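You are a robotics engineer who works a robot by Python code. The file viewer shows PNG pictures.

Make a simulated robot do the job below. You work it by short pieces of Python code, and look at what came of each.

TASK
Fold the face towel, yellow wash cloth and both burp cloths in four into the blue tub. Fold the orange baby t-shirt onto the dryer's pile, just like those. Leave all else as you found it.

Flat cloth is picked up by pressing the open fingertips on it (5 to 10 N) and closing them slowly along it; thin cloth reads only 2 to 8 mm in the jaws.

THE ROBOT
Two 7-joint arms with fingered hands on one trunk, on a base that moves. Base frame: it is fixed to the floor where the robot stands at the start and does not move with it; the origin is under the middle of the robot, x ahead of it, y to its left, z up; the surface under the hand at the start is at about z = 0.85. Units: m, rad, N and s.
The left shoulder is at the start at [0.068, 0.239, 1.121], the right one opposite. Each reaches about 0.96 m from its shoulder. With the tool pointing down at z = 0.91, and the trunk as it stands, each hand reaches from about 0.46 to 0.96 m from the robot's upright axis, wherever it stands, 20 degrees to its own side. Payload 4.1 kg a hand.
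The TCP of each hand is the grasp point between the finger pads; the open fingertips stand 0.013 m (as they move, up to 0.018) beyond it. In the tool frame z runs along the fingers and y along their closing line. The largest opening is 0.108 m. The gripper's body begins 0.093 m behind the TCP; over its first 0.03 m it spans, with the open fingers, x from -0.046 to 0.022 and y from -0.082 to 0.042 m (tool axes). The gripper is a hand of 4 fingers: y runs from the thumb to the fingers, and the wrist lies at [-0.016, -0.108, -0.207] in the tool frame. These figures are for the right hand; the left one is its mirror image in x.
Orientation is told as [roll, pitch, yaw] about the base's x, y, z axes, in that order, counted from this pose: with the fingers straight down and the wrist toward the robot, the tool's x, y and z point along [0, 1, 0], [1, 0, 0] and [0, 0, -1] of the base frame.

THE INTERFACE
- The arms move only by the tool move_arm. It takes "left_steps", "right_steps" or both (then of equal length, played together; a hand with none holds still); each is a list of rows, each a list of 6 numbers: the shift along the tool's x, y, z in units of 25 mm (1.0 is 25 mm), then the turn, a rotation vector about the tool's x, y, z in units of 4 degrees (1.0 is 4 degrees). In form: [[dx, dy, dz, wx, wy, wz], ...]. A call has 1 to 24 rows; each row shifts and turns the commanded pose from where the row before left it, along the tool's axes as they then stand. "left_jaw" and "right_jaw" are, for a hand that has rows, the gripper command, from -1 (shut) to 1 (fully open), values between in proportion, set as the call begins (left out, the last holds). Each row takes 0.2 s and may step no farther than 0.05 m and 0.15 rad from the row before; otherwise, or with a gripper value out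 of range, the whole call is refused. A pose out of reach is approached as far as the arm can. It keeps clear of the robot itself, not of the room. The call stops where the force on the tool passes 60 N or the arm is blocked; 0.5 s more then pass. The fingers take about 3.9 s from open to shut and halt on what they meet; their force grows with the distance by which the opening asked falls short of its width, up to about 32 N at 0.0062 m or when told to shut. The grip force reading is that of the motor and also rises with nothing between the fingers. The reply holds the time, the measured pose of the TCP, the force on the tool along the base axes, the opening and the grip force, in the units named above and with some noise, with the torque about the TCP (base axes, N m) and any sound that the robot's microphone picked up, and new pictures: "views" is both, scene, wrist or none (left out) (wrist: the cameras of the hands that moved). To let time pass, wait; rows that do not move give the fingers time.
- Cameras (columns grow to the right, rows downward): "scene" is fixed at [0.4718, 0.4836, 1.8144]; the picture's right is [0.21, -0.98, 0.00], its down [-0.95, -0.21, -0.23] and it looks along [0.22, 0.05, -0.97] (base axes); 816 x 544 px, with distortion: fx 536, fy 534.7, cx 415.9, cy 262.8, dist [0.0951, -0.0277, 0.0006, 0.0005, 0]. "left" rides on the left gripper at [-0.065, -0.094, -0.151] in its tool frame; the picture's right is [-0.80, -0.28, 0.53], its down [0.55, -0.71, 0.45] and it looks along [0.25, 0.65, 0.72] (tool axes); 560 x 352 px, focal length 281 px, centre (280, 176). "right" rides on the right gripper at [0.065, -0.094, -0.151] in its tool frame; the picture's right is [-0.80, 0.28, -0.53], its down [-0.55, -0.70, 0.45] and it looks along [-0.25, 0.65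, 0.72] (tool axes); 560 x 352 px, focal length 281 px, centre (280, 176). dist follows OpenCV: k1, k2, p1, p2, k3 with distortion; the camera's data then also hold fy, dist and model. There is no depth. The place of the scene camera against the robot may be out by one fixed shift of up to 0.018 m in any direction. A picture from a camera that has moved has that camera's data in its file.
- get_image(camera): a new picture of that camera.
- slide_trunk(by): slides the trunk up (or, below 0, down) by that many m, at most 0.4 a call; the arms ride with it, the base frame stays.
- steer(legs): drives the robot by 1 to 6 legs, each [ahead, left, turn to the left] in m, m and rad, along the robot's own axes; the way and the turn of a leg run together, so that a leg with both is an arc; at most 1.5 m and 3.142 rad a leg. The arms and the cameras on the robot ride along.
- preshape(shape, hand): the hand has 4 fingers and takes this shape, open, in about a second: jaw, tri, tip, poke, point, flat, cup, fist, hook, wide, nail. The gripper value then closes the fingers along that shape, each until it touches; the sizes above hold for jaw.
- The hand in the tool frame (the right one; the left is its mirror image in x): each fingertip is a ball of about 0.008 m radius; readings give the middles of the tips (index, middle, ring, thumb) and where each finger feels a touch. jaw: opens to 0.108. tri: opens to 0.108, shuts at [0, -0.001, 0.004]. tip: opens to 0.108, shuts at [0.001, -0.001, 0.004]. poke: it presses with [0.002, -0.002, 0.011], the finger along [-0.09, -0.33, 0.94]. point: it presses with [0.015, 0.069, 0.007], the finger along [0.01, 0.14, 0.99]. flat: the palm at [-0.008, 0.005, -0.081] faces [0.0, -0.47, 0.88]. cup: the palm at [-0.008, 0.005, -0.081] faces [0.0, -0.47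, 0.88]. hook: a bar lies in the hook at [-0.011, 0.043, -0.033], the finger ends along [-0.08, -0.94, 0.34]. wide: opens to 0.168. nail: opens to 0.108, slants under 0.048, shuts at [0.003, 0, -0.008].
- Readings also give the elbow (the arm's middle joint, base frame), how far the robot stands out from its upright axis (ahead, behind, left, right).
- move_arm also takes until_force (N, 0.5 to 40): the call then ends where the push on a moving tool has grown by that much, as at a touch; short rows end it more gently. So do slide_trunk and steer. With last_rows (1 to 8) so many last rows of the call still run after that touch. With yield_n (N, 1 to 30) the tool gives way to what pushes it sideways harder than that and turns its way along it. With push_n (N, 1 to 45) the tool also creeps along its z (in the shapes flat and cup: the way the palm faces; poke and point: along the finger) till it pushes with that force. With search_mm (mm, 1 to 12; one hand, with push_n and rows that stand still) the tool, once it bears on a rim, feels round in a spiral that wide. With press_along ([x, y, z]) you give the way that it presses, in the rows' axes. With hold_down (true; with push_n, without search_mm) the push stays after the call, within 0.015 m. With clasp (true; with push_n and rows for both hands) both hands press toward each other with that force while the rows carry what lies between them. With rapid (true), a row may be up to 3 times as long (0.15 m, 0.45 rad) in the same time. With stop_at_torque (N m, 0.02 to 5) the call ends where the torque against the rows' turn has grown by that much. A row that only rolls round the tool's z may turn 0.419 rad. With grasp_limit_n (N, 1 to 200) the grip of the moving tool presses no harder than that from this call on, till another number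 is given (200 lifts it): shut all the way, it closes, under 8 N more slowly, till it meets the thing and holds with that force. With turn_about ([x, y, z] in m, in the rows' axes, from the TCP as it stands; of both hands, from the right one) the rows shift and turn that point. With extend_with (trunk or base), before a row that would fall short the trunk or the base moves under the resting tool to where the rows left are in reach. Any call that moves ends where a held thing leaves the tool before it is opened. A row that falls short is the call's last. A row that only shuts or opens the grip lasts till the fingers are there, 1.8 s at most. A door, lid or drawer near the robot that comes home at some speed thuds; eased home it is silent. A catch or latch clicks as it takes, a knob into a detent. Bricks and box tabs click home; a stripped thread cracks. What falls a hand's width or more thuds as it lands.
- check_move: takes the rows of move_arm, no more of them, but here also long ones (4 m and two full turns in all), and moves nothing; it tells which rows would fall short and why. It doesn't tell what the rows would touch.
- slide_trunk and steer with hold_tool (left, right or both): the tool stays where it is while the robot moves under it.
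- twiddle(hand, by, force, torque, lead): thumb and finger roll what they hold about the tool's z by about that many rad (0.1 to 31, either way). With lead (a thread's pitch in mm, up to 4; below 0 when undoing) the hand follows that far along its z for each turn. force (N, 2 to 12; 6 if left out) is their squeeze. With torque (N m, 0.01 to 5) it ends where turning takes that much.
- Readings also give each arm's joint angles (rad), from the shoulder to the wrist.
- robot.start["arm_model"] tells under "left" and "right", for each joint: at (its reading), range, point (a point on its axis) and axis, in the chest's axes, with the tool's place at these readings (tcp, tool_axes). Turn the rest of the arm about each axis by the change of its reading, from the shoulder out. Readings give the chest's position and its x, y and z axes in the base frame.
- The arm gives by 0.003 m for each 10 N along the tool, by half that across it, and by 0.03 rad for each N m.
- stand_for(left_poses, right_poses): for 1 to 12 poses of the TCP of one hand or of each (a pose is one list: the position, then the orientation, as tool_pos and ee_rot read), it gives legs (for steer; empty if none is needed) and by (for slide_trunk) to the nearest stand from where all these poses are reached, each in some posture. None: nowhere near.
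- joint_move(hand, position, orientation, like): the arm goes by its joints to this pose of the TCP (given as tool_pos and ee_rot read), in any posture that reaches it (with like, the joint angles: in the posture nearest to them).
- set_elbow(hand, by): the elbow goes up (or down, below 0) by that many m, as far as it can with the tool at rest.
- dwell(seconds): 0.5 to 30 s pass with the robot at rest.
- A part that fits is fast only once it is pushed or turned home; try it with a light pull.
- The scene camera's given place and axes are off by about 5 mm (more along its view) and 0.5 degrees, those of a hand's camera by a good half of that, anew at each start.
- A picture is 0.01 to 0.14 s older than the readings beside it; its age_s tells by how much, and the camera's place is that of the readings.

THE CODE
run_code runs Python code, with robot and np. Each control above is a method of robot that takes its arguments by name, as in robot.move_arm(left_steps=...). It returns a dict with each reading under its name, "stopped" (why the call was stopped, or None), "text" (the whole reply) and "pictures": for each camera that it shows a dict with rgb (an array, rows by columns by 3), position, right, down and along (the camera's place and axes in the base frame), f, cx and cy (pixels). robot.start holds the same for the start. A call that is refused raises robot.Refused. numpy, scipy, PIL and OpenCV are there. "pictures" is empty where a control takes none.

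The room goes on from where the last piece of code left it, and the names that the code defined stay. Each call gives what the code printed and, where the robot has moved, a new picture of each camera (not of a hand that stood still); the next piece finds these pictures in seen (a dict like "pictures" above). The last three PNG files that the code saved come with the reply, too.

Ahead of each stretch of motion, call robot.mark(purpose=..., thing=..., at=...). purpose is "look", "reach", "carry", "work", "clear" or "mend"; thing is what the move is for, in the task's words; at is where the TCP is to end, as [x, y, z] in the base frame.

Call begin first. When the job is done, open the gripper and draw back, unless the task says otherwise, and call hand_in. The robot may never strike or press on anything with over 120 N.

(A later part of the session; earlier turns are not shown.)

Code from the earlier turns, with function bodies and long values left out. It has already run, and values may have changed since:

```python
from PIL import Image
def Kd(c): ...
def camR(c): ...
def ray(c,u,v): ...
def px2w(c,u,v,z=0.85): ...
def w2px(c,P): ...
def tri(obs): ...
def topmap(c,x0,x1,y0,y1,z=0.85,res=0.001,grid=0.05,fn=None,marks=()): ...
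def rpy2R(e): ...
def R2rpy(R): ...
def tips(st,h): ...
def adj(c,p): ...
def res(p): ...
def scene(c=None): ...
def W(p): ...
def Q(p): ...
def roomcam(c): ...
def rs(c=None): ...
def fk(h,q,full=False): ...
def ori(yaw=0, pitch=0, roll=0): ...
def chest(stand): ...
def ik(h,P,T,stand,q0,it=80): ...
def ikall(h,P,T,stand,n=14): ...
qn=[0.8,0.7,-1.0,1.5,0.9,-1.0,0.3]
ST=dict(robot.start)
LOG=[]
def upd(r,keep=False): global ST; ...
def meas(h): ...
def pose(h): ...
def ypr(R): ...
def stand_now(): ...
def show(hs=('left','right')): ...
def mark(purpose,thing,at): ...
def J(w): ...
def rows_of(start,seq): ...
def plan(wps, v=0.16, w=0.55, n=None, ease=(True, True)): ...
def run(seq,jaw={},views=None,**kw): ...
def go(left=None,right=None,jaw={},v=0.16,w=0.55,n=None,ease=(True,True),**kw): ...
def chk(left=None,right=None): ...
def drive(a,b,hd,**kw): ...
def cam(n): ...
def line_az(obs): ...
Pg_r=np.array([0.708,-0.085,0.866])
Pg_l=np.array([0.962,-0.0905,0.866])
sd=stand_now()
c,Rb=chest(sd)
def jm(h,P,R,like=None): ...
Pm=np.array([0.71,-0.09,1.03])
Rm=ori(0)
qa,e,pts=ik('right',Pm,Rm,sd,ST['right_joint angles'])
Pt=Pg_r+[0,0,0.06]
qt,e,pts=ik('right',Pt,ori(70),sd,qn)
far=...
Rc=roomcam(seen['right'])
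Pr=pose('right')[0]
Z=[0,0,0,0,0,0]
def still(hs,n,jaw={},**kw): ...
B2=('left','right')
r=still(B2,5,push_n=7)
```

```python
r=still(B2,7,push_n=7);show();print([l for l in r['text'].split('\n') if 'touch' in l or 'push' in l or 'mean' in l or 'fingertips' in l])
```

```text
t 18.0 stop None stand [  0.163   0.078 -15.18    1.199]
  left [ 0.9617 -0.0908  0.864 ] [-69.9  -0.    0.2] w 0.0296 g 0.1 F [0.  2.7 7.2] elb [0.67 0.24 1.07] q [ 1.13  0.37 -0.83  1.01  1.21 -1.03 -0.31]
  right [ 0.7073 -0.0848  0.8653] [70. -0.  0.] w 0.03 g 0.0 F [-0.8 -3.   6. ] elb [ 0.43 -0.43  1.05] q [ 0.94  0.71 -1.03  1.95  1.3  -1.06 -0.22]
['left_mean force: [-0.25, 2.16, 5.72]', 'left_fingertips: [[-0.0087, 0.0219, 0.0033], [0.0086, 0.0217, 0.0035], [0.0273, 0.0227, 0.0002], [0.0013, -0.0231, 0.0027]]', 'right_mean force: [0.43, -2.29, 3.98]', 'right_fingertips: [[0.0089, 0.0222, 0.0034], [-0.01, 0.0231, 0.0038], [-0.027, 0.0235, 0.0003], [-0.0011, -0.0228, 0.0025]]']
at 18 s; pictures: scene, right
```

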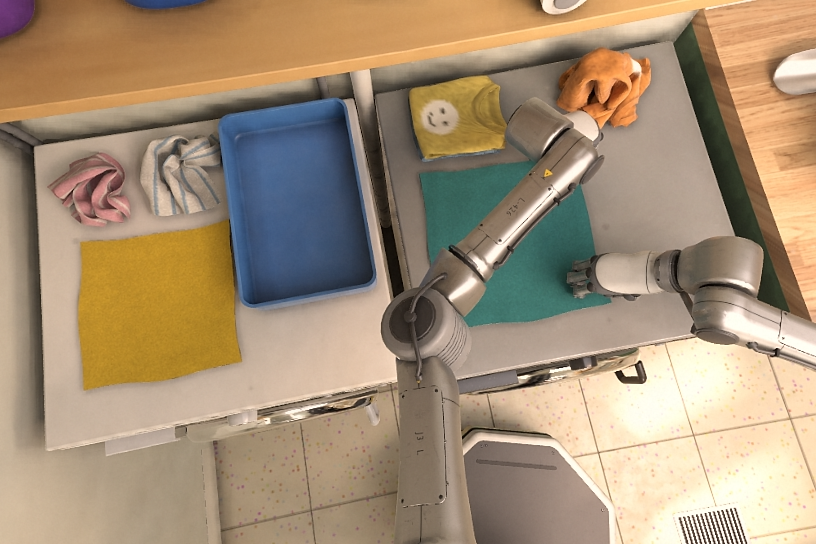

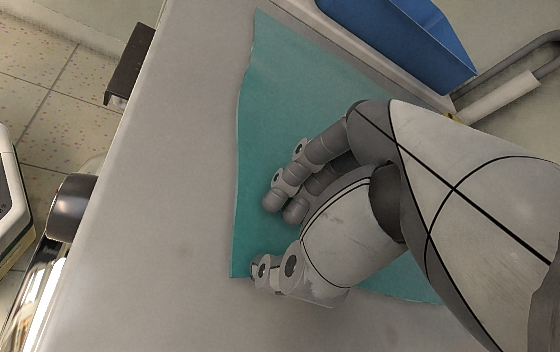

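```python
r=still(B2,7,jaw={'left':0,'right':0},push_n=7);show();print(r['text'][:1800])
def wr(h,box=None,fn=None,s=4):
    c=cam(h);box=box or ((170,130,370,330) if h=='right' else (190,130,390,330))
    im=Image.fromarray(c['rgb']).crop(box).resize(((box[2]-box[0])*s,(box[3]-box[1])*s),Image.LANCZOS)
    if fn: im.save(fn)
    return im
def wr2(fn='a.png'):
    a,b=wr('left'),wr('right');im=Image.new('RGB',(1600,800));im.paste(a,(0,0));im.paste(b,(800,0));im.save(fn)
wr2()
```

```text
t 21.5 stop None stand [  0.163   0.078 -15.18    1.199]
  left [ 0.962  -0.091   0.8637] [-70.    0.2   0. ] w 0.0 g 31.6 F [0.8 1.5 7.9] elb [0.67 0.23 1.07] q [ 1.13  0.37 -0.83  1.    1.22 -1.03 -0.32]
  right [ 0.7079 -0.0846  0.8657] [70.   0.1 -0.2] w 0.0 g 32.0 F [-0.7 -3.   7.6] elb [ 0.43 -0.43  1.05] q [ 0.94  0.71 -1.02  1.95  1.3  -1.06 -0.22]
clock: 21.5
left_tool_pos: [0.9221, 0.2889, 0.8637]
left_ee_rot: [0.0, -0.004, -0.824]
left_ft_force: [0.2, 1.7, 7.9]
left_mean force: [-0.35, 0.95, 6.91]
left_wrist_torque: [-0.06, 0.1, 0.1]
left_width: 0.0
left_grip_force: 31.6
left_shape: jaw
left_fingertips: [[-0.009, 0.0035, 0.0048], [0.0118, -0.0088, -0.0009], [0.0269, 0.0003, 0.0004], [-0.0032, -0.0024, 0.0002]]
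left_joint angles: [1.127, 0.37, -0.826, 1.0, 1.216, -1.028, -0.316]
left_elbow: [0.526, 0.476, 1.074]
right_tool_pos: [0.6854, 0.1963, 0.8657]
right_ee_rot: [-0.003, -0.002, 1.62]
right_ft_force: [0.5, -3.0, 7.6]
right_mean force: [0.58, -2.72, 6.76]
right_wrist_torque: [0.25, -0.09, 0.18]
right_width: 0.0
right_grip_force: 32.0
right_shape: jaw
right_fingertips: [[0.0095, 0.003, 0.0047], [-0.0076, 0.0051, 0.0053], [-0.0275, 0.0011, 0.0011], [0.0011, -0.0102, 0.0037]]
right_joint angles: [0.937, 0.71, -1.025, 1.95, 1.3, -1.059, -0.215]
right_elbow: [0.564, -0.226, 1.053]
left joints allow a turn about the tool's z of: [0.349, -1.92]
right joints allow a turn about the tool's z of: [1.92, -1.92]
trunk travel left (down, up): [-0.707, 0.233]
robot x, y, heading: [0.1204, 0.1353, 0.133]
stands out: [0.87, 0.29, 0.36, 0.49]
chest position: [0.1266, 0.1374, 1.1989]
chest axes: [[0.991, 0.1338, -0.0034], [-0.1338, 0.991, 0.0002], [0.0033, 0.0003, 1.0]]
at 22 s; pictures: scene, right, left, a.png
```

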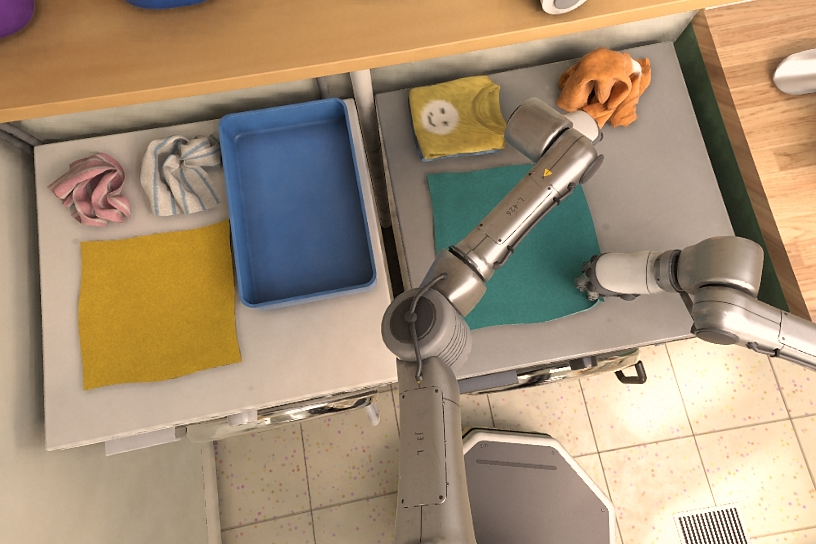

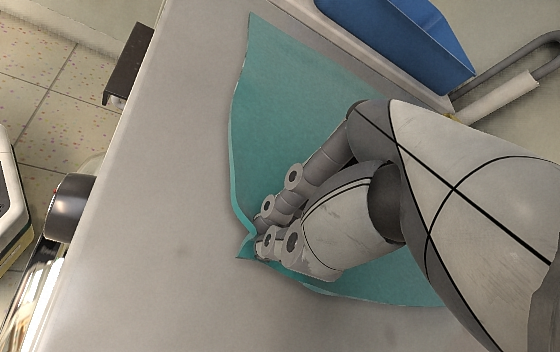

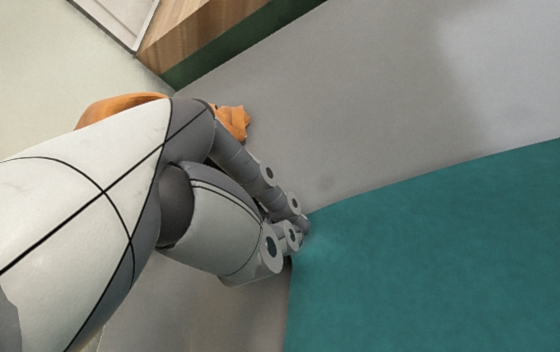

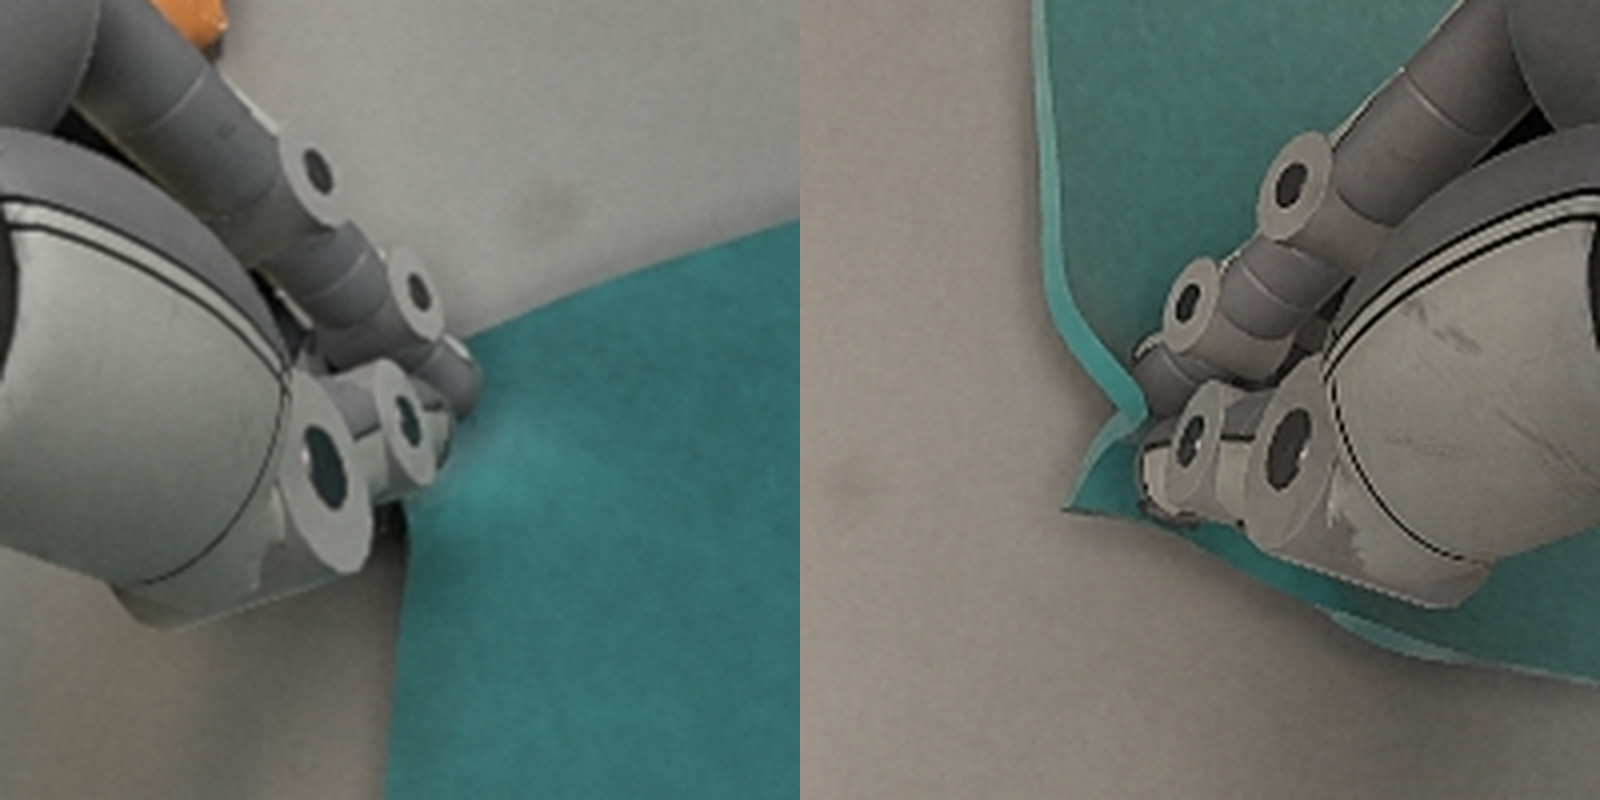

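```python
mark('work','face towel',Pg_l+[0,0.01,0.03])
r=go(left=[(Pg_l+[0,0.008,0.028],None)],right=[(Pg_r+[0,0.008,0.028],None)],v=0.06);show();wr2()
print(ST['left_fingertips'],ST['right_fingertips'])
topmap(cam('scene'),0.6,1.2,-0.3,0.3,res=0.0006,fn='b.png')
```

```text
off left [-0.0009 -0.0023 -0.0141]
  off right [-0.0007 -0.0023 -0.0128]
STOPPED stopped in row 3 (left hand): the held thing left the tool; the commanded pose is now the measured one
t 22.4 stop stopped in row 3 (left hand): the held thing left the tool; the commanded pose is now the measured one stand [  0.163   0.078 -15.18    1.199]
  left [ 0.9611 -0.0848  0.8799] [-69.9  -0.    0.1] w 0.0 g 32.0 F [ 0.5  0.8 -1.7] elb [0.67 0.25 1.08] q [ 1.13  0.4  -0.82  1.06  1.21 -1.06 -0.28]
  right [ 0.7073 -0.0793  0.8812] [70.   0.1  0. ] w 0.0 g 32.1 F [ 0.1 -0.5 -1.7] elb [ 0.44 -0.43  1.06] q [ 0.96  0.71 -1.01  1.97  1.31 -1.08 -0.18]
[[-0.0102, 0.0033, 0.0053], [0.0118, -0.0088, -0.0009], [0.0269, 0.0003, 0.0004], [-0.0034, -0.0015, -0.0003]] [[0.0097, 0.003, 0.0052], [-0.0113, -0.0074, -0.0006], [-0.0276, 0.0, 0.0002], [0.0024, -0.0007, 0.002]]
at 23 s; pictures: scene, right, left, a.png, b.png
```

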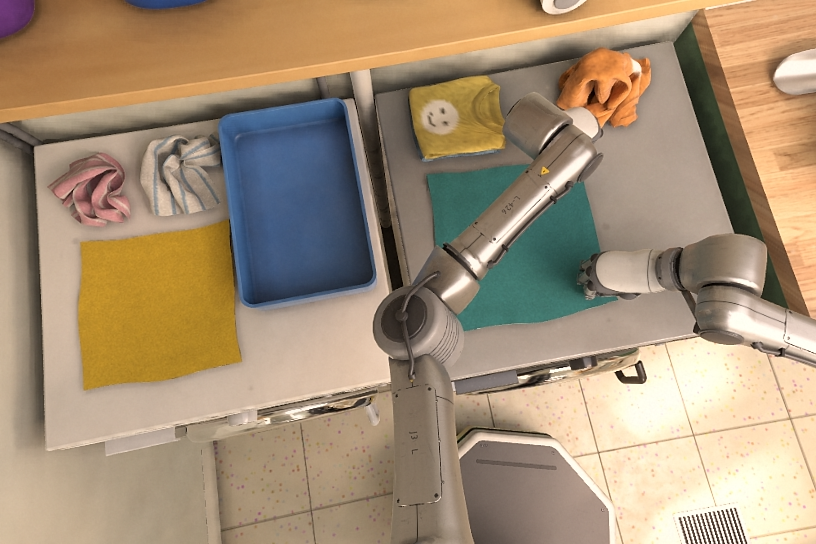

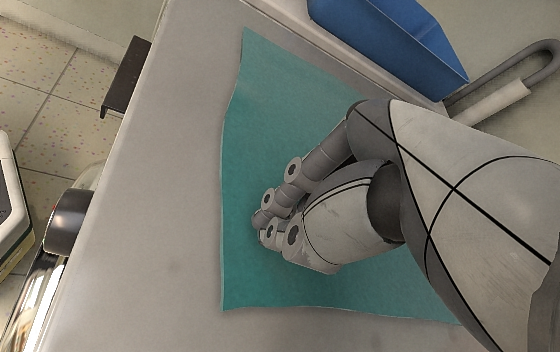

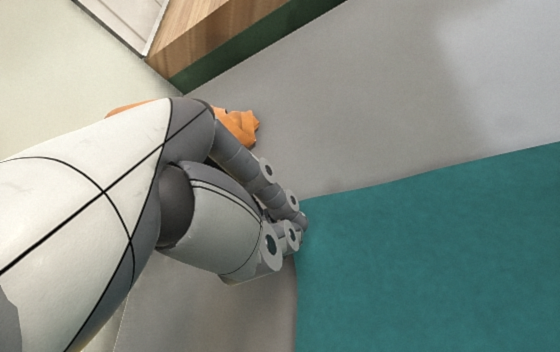

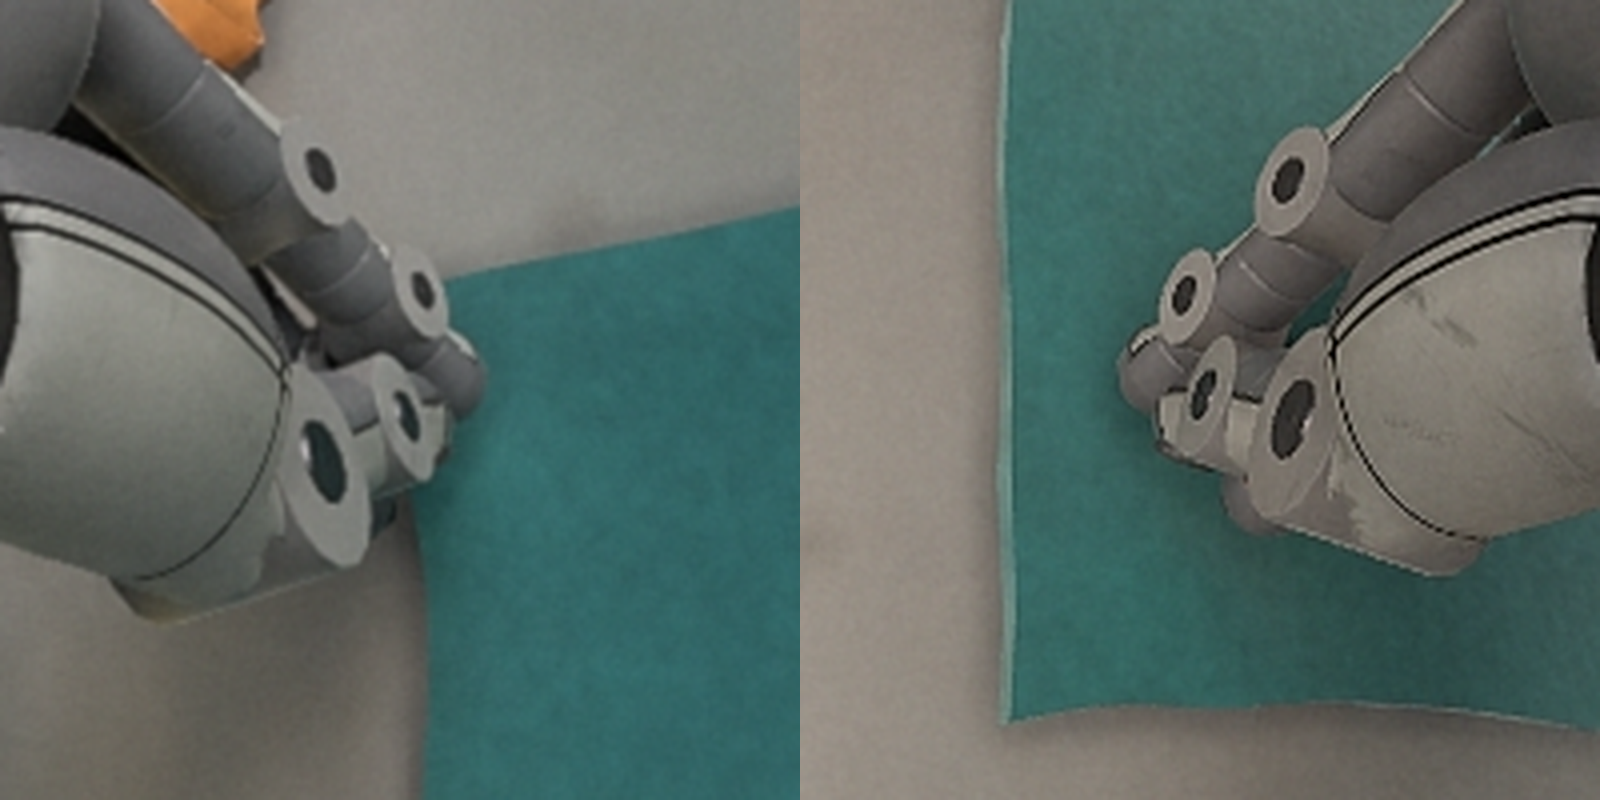

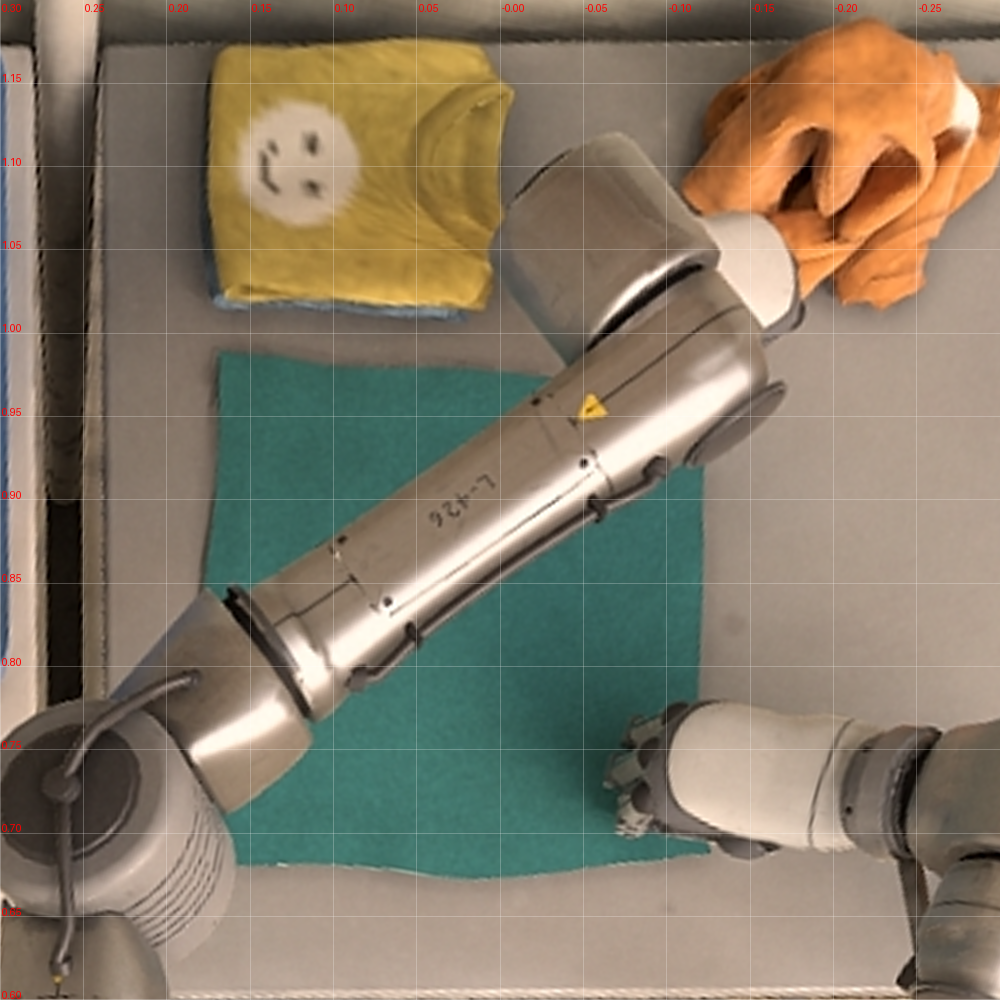

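```python
Lc=cam('left');Rc=cam('right');Sc=cam('scene')
print([px2w(Lc,*p,0.853)[:2] for p in [(302,199),(400,181),(559,142),(295,260),(296,350)]])
print([px2w(Rc,*p,0.853)[:2] for p in [(220.5,310),(320,305.5),(460,325),(244,27),(221,200)]])
print([px2w(Sc,*p,0.853)[:2] for p in [(427,175),(618,303)]])
```

```text
[array([ 0.9602, -0.1201]), array([ 0.8868, -0.1141]), array([ 0.8062, -0.1133]), array([ 0.9677, -0.0732]), array([ 0.9682, -0.0182])]
[array([ 0.6853, -0.1242]), array([ 0.7642, -0.117 ]), array([ 0.9506, -0.1246]), array([0.6814, 0.1772]), array([ 0.6776, -0.0508])]
[array([0.9857, 0.1676]), array([ 0.6816, -0.1237])]
at 23 s; pictures: none, as the robot has not moved
```

```python
Pg_r=np.array([0.715,-0.082,0.8655]);Pg_l=np.array([0.946,-0.082,0.8645])
mark('mend','face towel',Pg_l)
r=go(left=[(Pg_l+[0,0,0.012],ori(-70)),(Pg_l+[0,0,0.001],ori(-70))],right=[(Pg_r+[0,0,0.012],ori(70)),(Pg_r+[0,0,0.001],ori(70))],jaw={'left':0.058,'right':0.058},n=10);show()
r=still(B2,5,push_n=7);show();print(ST['left_fingertips'],ST['right_fingertips']);wr2('b.png')
r=still(B2,10,jaw={'left':0,'right':0},push_n=7);show();print(ST['left_fingertips'],ST['right_fingertips']);wr2()
```

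```text
t 25.8 stop None stand [  0.163   0.078 -15.18    1.199]
  left [ 0.9457 -0.0822  0.866 ] [-69.9  -0.    0.1] w 0.0577 g 0.1 F [ 0.8 -0.4  1.2] elb [0.67 0.26 1.06] q [ 1.08  0.42 -0.82  1.15  1.17 -1.06 -0.23]
  right [ 0.7151 -0.0819  0.8662] [70.   0.1  0. ] w 0.0585 g 0.0 F [ 0.1 -1.2  0.7] elb [ 0.44 -0.42  1.05] q [ 0.95  0.7  -1.02  1.93  1.31 -1.06 -0.22]
t 27.1 stop None stand [  0.163   0.078 -15.18    1.199]
  left [ 0.9456 -0.0823  0.8641] [-69.9   0.2   0.1] w 0.0581 g 0.1 F [ 1.2 -0.4  6.6] elb [0.67 0.26 1.06] q [ 1.08  0.42 -0.82  1.14  1.17 -1.05 -0.24]
  right [ 0.7151 -0.0821  0.8646] [70.   0.3 -0.2] w 0.0581 g 0.0 F [ 0.5 -1.2  8. ] elb [ 0.44 -0.42  1.05] q [ 0.94  0.7  -1.02  1.92  1.3  -1.06 -0.23]
[[-0.008, 0.0355, 0.0055], [0.0103, 0.0362, 0.0033], [0.0271, 0.0371, 0.0], [0.0041, -0.0374, 0.0024]] [[0.0095, 0.0374, 0.0041], [-0.0101, 0.0359, 0.0038], [-0.0281, 0.037, -0.0001], [-0.0049, -0.0366, 0.0027]]
t 32.4 stop None stand [  0.164   0.078 -15.18    1.199]
  left [ 0.9448 -0.0825  0.8646] [-69.9  -0.    0. ] w 0.0 g 32.3 F [-0.6  1.9  7.4] elb [0.67 0.26 1.06] q [ 1.08  0.42 -0.82  1.14  1.17 -1.05 -0.24]
  right [ 0.7157 -0.0818  0.8652] [70.   0.3 -0.3] w 0.0 g 32.5 F [ 2.8 -2.6  6.8] elb [ 0.44 -0.42  1.05] q [ 0.95  0.69 -1.02  1.92  1.3  -1.06 -0.23]
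[[-0.0095, 0.0012, 0.0036], [0.0108, 0.0018, 0.0045], [0.0263, -0.0005, -0.0001], [0.0002, -0.0119, 0.0042]] [[0.0093, 0.0047, 0.0049], [-0.0132, 0.0065, 0.0045], [-0.0271, -0.0002, 0.0003], [0.0007, -0.0125, 0.0019]]
at 32 s; pictures: scene, right, left, b.png, a.png
```

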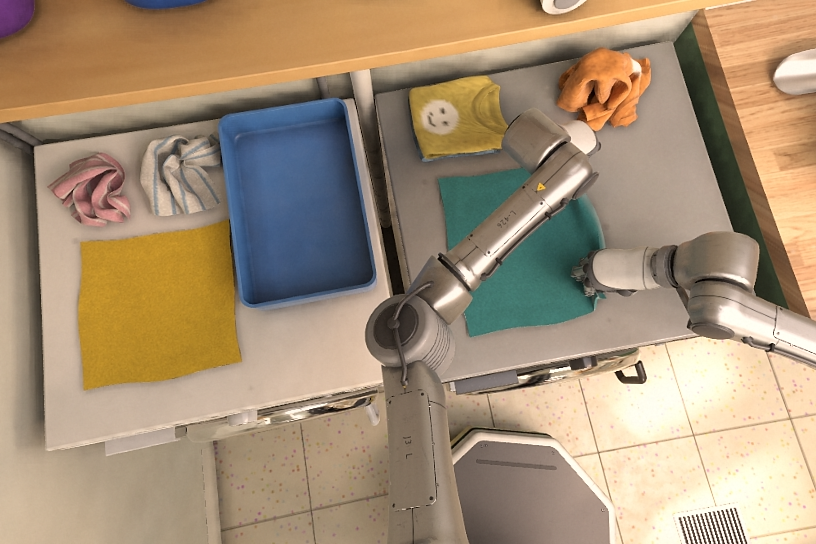

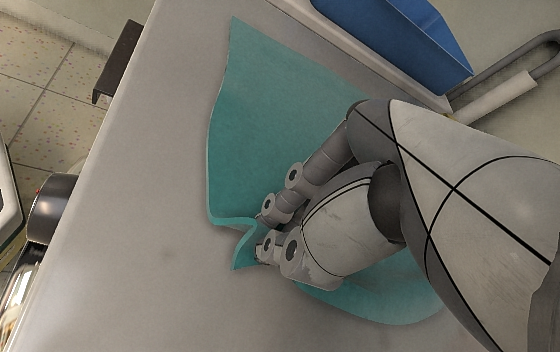

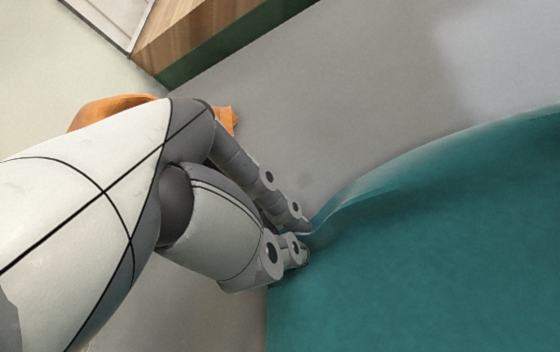

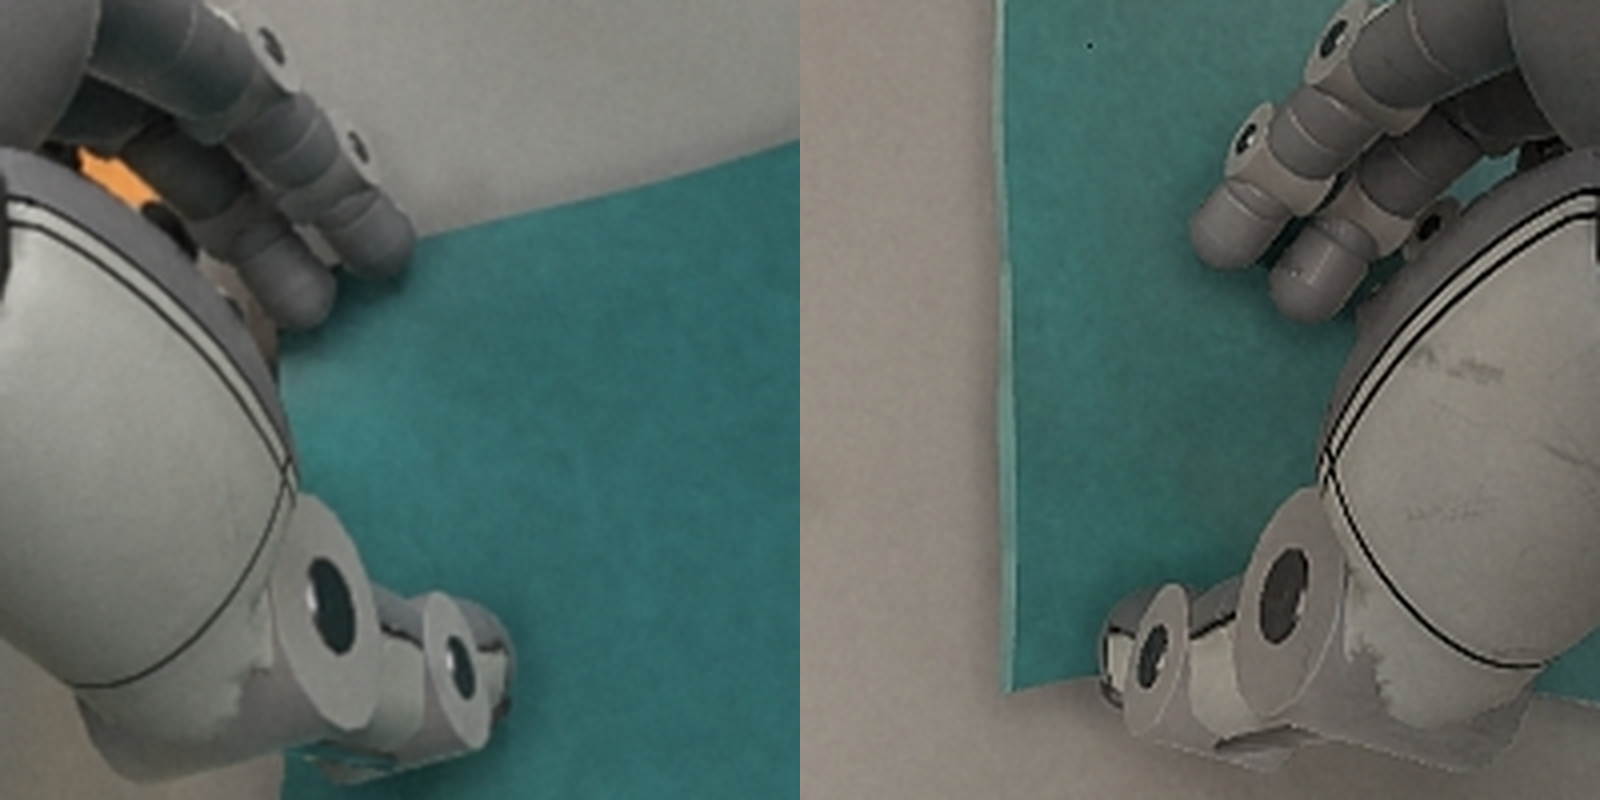

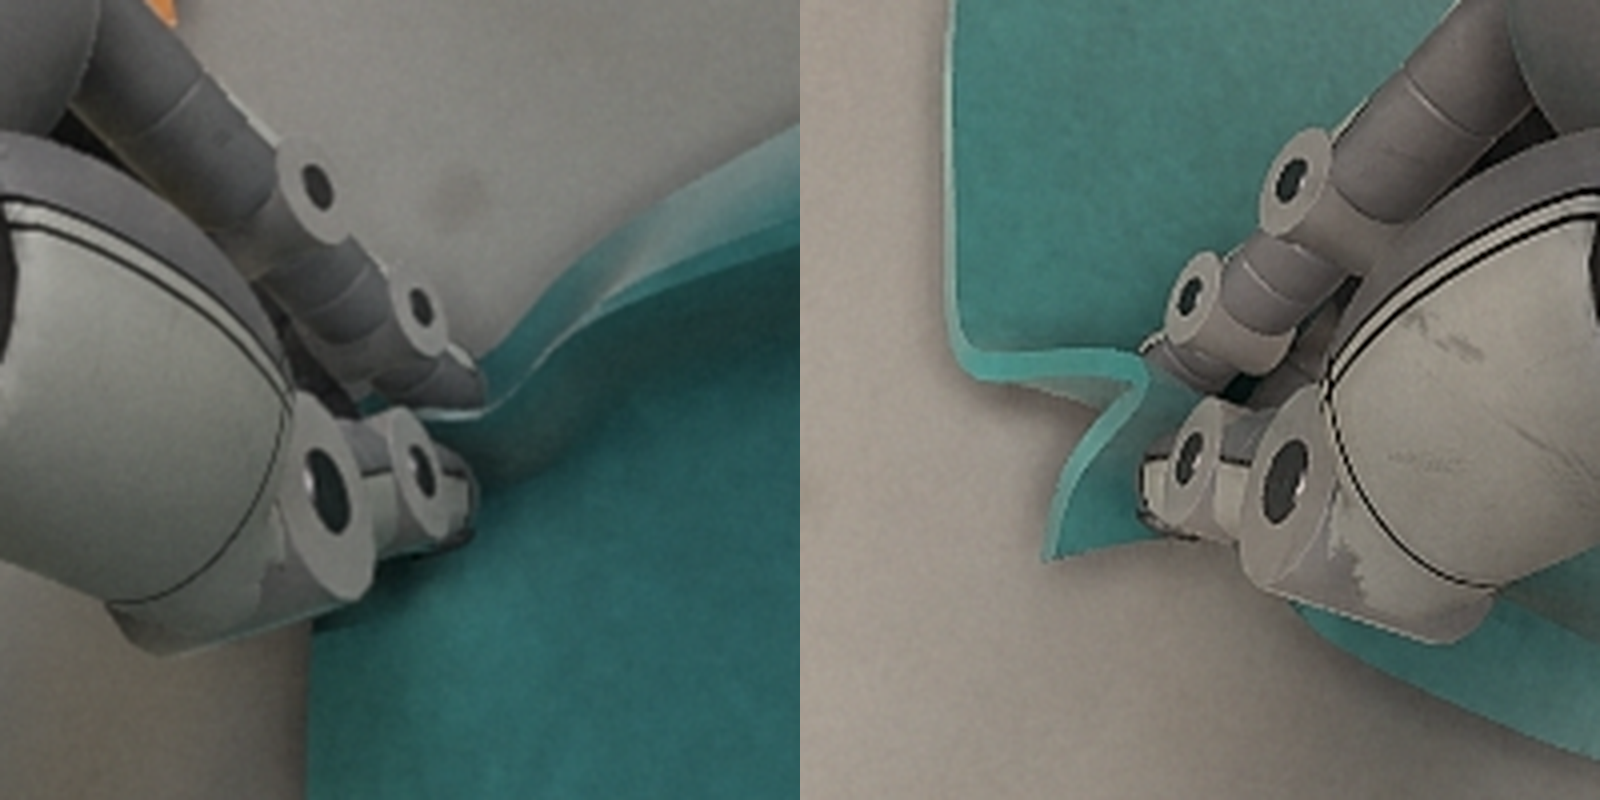

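```python
Sc=cam('scene');print([px2w(Sc,*p,0.853)[:2] for p in [(438.5,177.5),(468,335.5)]])
mark('work','face towel',(0.946,0.07,0.885))
r=go(left=[((0.945,-0.072,0.895),ori(-70)),((0.945,-0.03,0.945),ori(-72,10))],right=[((0.715,-0.072,0.895),ori(70)),((0.715,-0.03,0.945),ori(72,-10))],v=0.08);show();wr2()
print(ST['left_fingertips'],ST['right_fingertips'])
```

```text
[array([0.9767, 0.1469]), array([0.6713, 0.152 ])]
  off left [ 0.0013 -0.0003 -0.0039]
  off right [ 0.0001 -0.0011 -0.004 ]
t 35.3 stop None stand [  0.163   0.078 -15.18    1.199]
  left [ 0.9463 -0.0303  0.9411] [-72.   10.1  -0.2] w 0.0 g 32.2 F [ 0.7  0.4 -0.6] elb [0.66 0.34 1.06] q [ 0.99  0.6  -0.67  1.42  1.27 -1.06 -0.27]
  right [ 0.7151 -0.0311  0.941 ] [ 71.8 -10.2   0.1] w 0.0 g 32.4 F [ 1.3  0.1 -0.9] elb [ 0.5  -0.38  1.11] q [ 1.18  0.58 -1.06  1.92  1.36 -1.29 -0.03]
[[-0.0099, 0.0036, 0.0049], [0.0114, 0.0019, 0.0055], [0.0263, -0.0005, -0.0001], [-0.0011, -0.0112, 0.0041]] [[0.0103, 0.004, 0.0052], [-0.0106, 0.0059, 0.0038], [-0.0271, -0.0002, 0.0003], [0.001, -0.0096, 0.0025]]
at 35 s; pictures: scene, right, left, a.png
```

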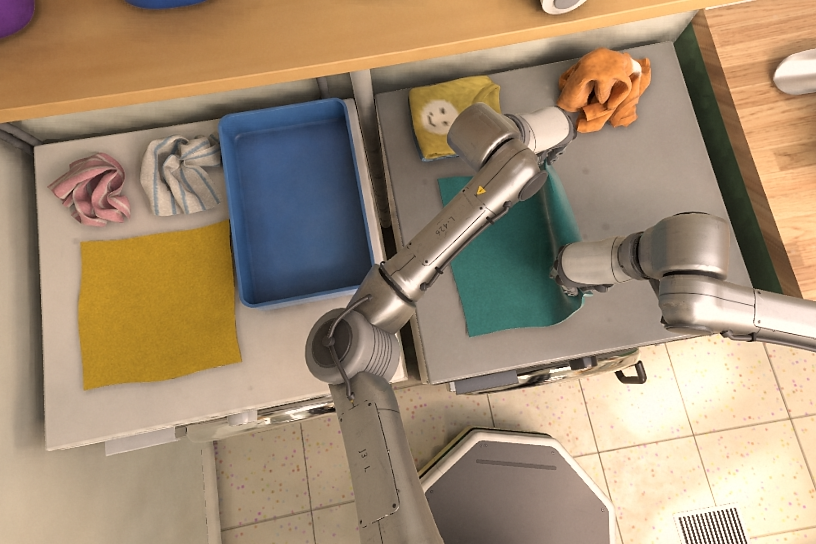

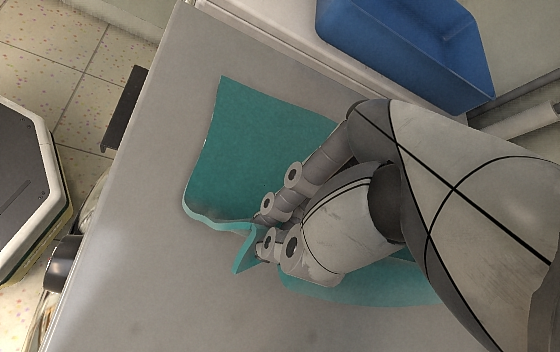

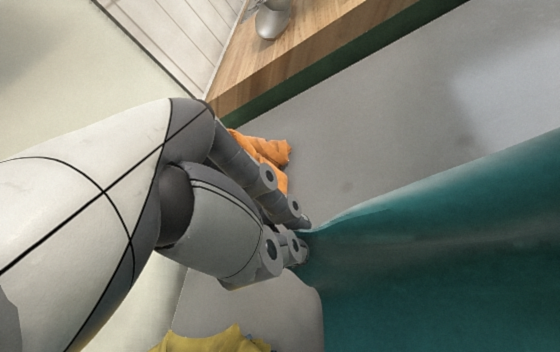

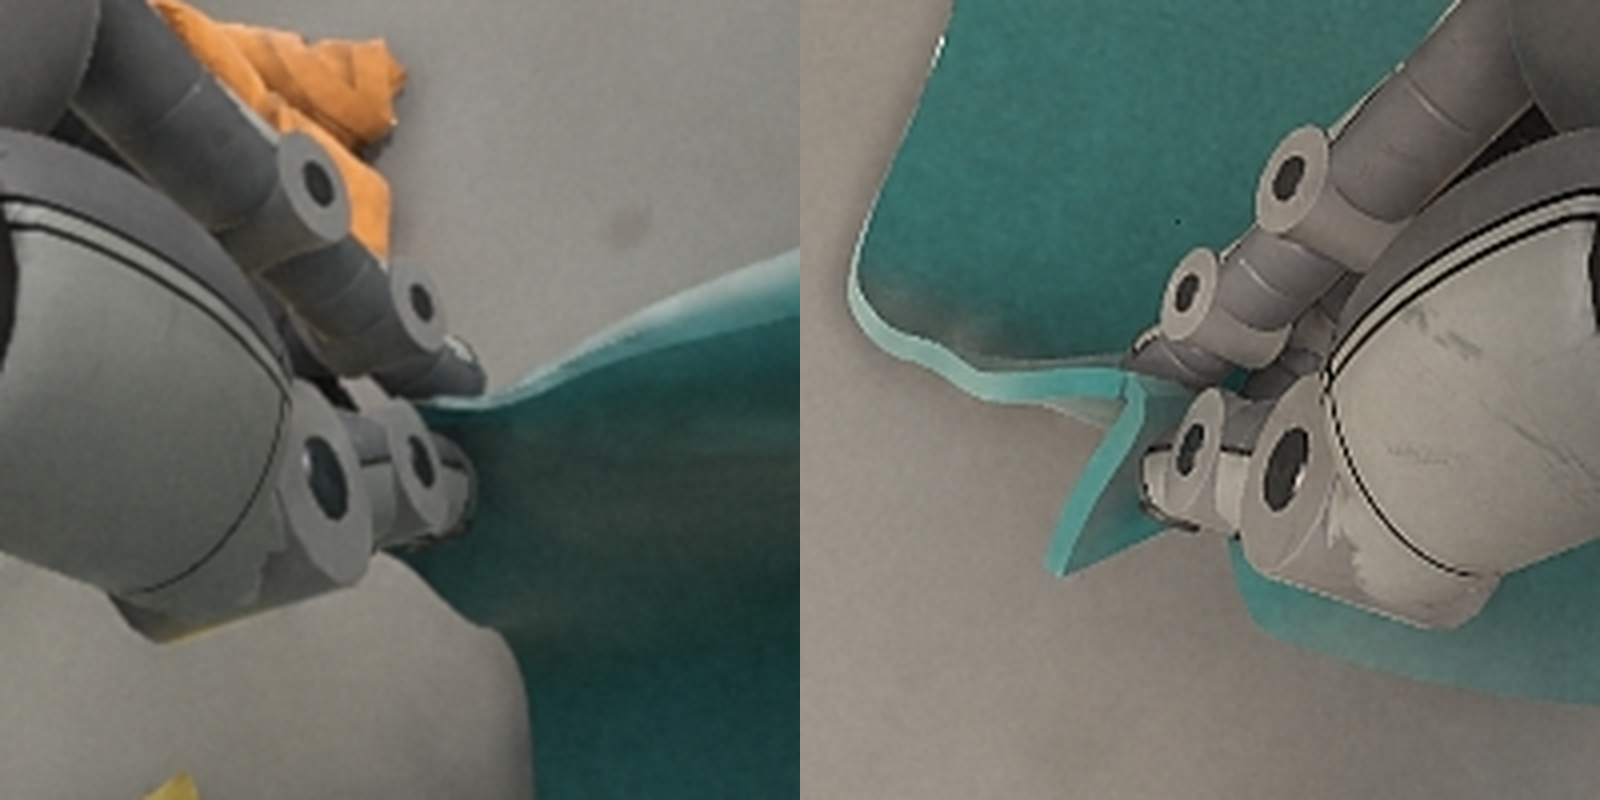

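```python
r=go(left=[((0.943,0.02,0.945),ori(-75,18)),((0.941,0.07,0.918),ori(-78,27)),((0.940,0.095,0.890),ori(-80,30))],
     right=[((0.711,0.02,0.945),ori(75,-18)),((0.708,0.07,0.918),ori(78,-27)),((0.707,0.097,0.890),ori(80,-30))],v=0.09);show();wr2()
topmap(cam('scene'),0.6,1.2,-0.3,0.3,z=0.86,res=0.0006,fn='b.png')
```

```text
t 37.8 stop None stand [  0.163   0.078 -15.18    1.199]
  left [0.9396 0.0955 0.89  ] [-79.7  29.8  -0.2] w 0.0 g 32.0 F [-0.1 -0.5  2.2] elb [0.6  0.43 1.  ] q [ 0.68  0.71 -0.35  1.39  1.74 -1.02 -0.93]
  right [0.706  0.0981 0.8894] [ 80.  -30.3   0. ] w 0.0 g 31.7 F [-0.4 -1.1 -0.1] elb [ 0.57 -0.2   1.13] q [ 1.38  0.14 -1.28  1.57  1.34 -1.46 -0.  ]
at 38 s; pictures: scene, right, left, a.png, b.png
```

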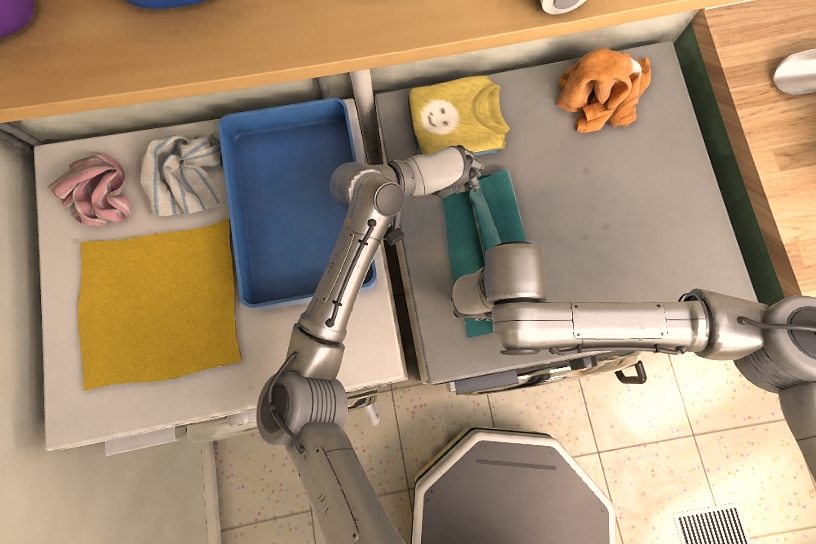

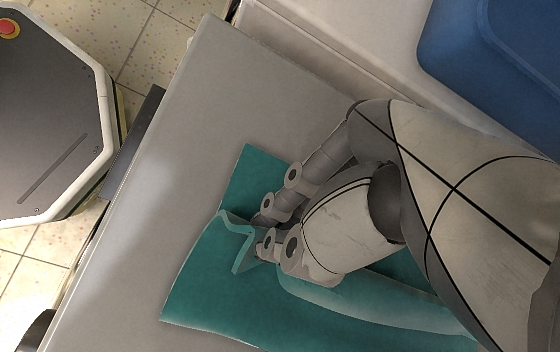

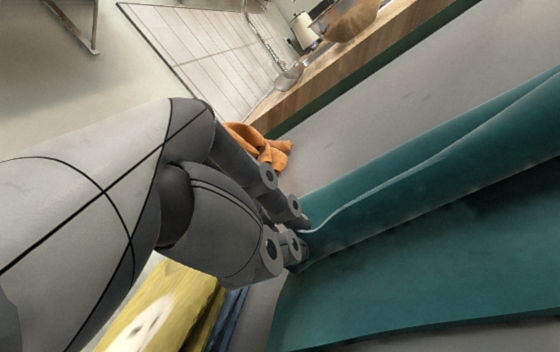

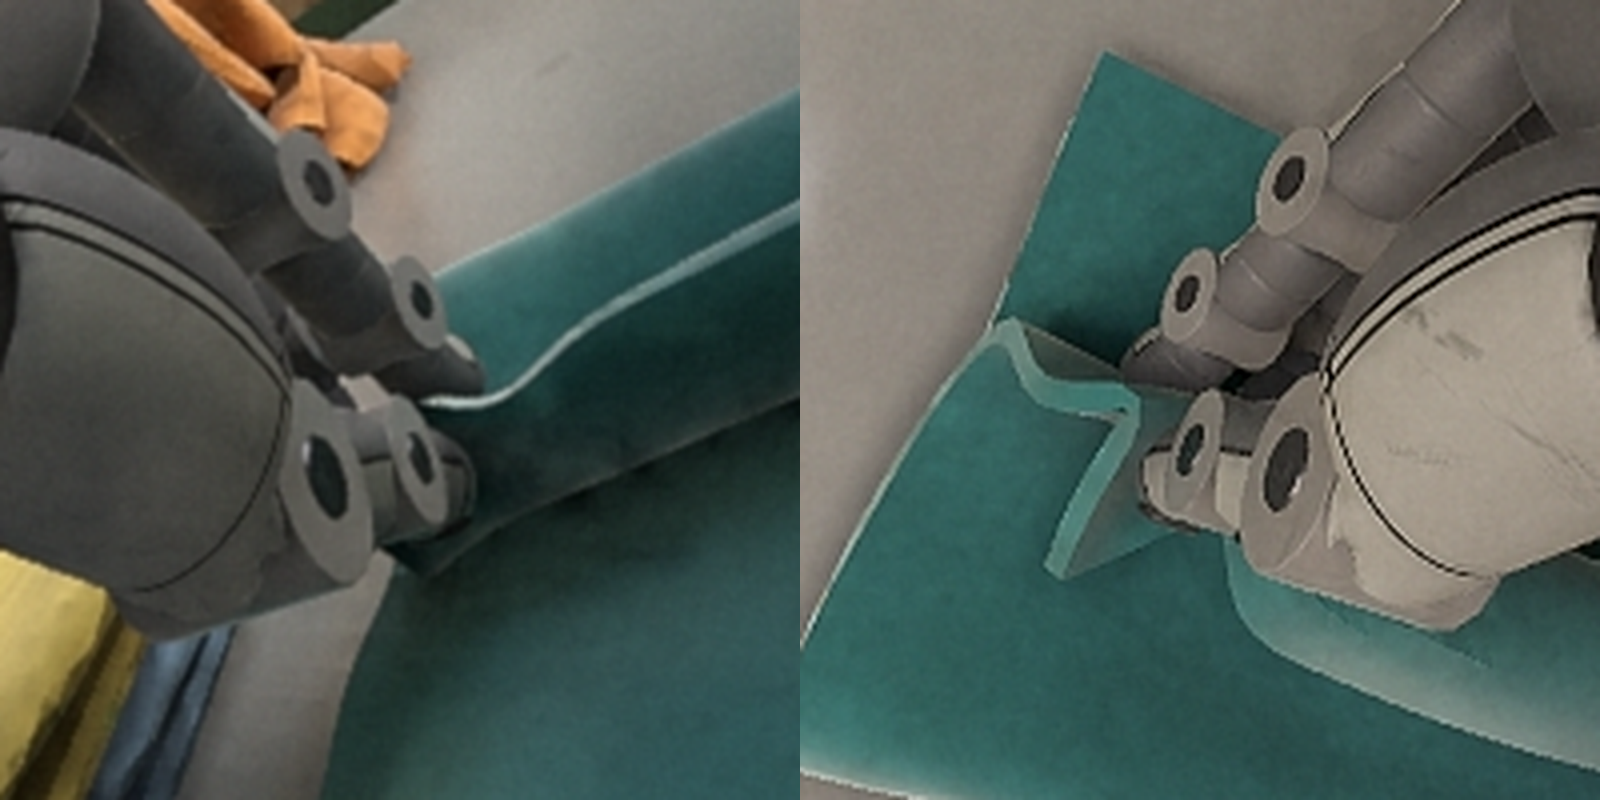

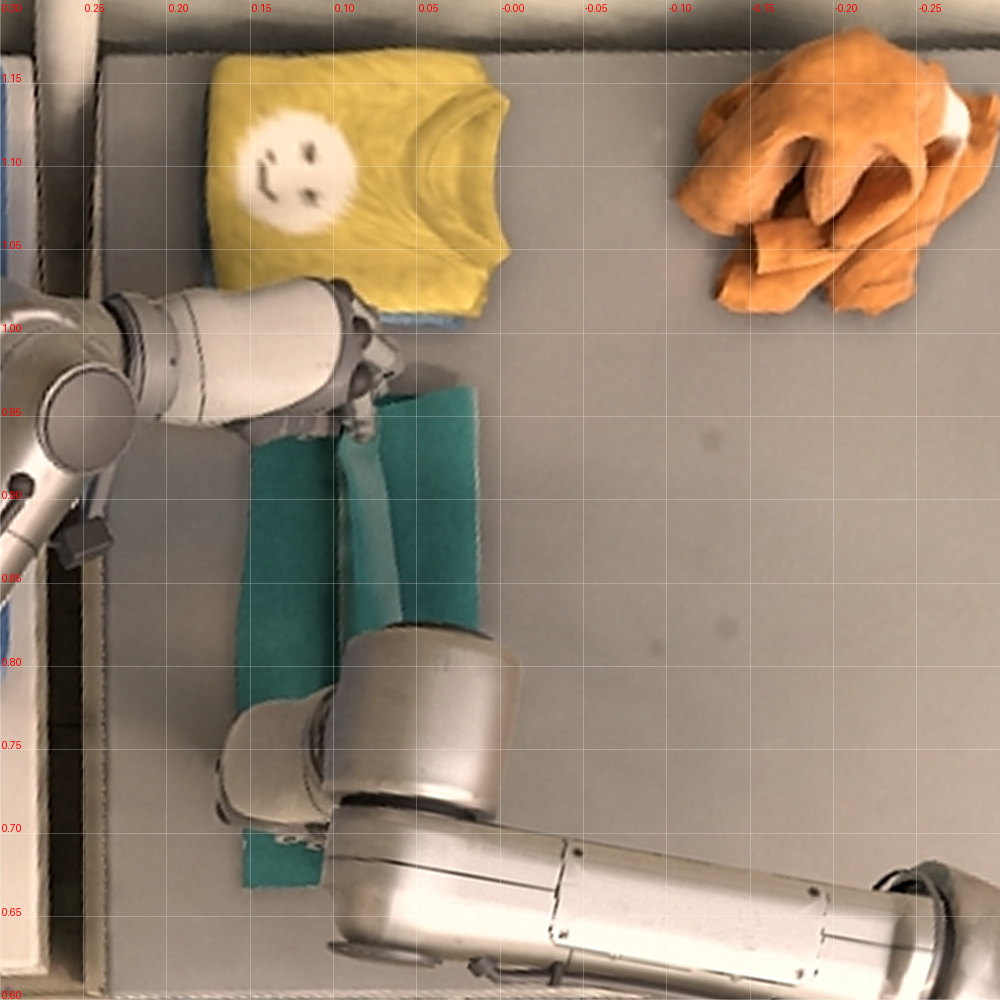

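```python
mark('work','face towel',(0.940,0.077,0.892))
r=go(left=[((0.941,0.07,0.925),ori(-80,30)),((0.941,0.048,0.935),ori(-80,30)),((0.941,0.066,0.912),ori(-80,30)),((0.941,0.076,0.892),ori(-80,30))],
     right=[((0.707,0.07,0.925),ori(80,-30)),((0.707,0.048,0.935),ori(80,-30)),((0.707,0.066,0.912),ori(80,-30)),((0.707,0.078,0.892),ori(80,-30))],v=0.08);show();wr2()
topmap(cam('scene'),0.6,1.2,-0.3,0.3,z=0.86,res=0.0006,fn='b.png')
```

```text
t 40.4 stop None stand [  0.163   0.078 -15.18    1.198]
  left [0.9408 0.0763 0.8918] [-80.4  30.    0.1] w 0.0 g 31.5 F [-0.4  0.7  0.9] elb [0.61 0.42 1.  ] q [ 0.7   0.7  -0.37  1.38  1.73 -1.   -0.92]
  right [0.7078 0.0777 0.8918] [ 80.2 -30.    0.2] w 0.0 g 31.8 F [ 0.9 -0.5  0.7] elb [ 0.56 -0.22  1.13] q [ 1.37  0.2  -1.28  1.61  1.35 -1.46 -0.01]
at 41 s; pictures: scene, right, left, a.png, b.png
```

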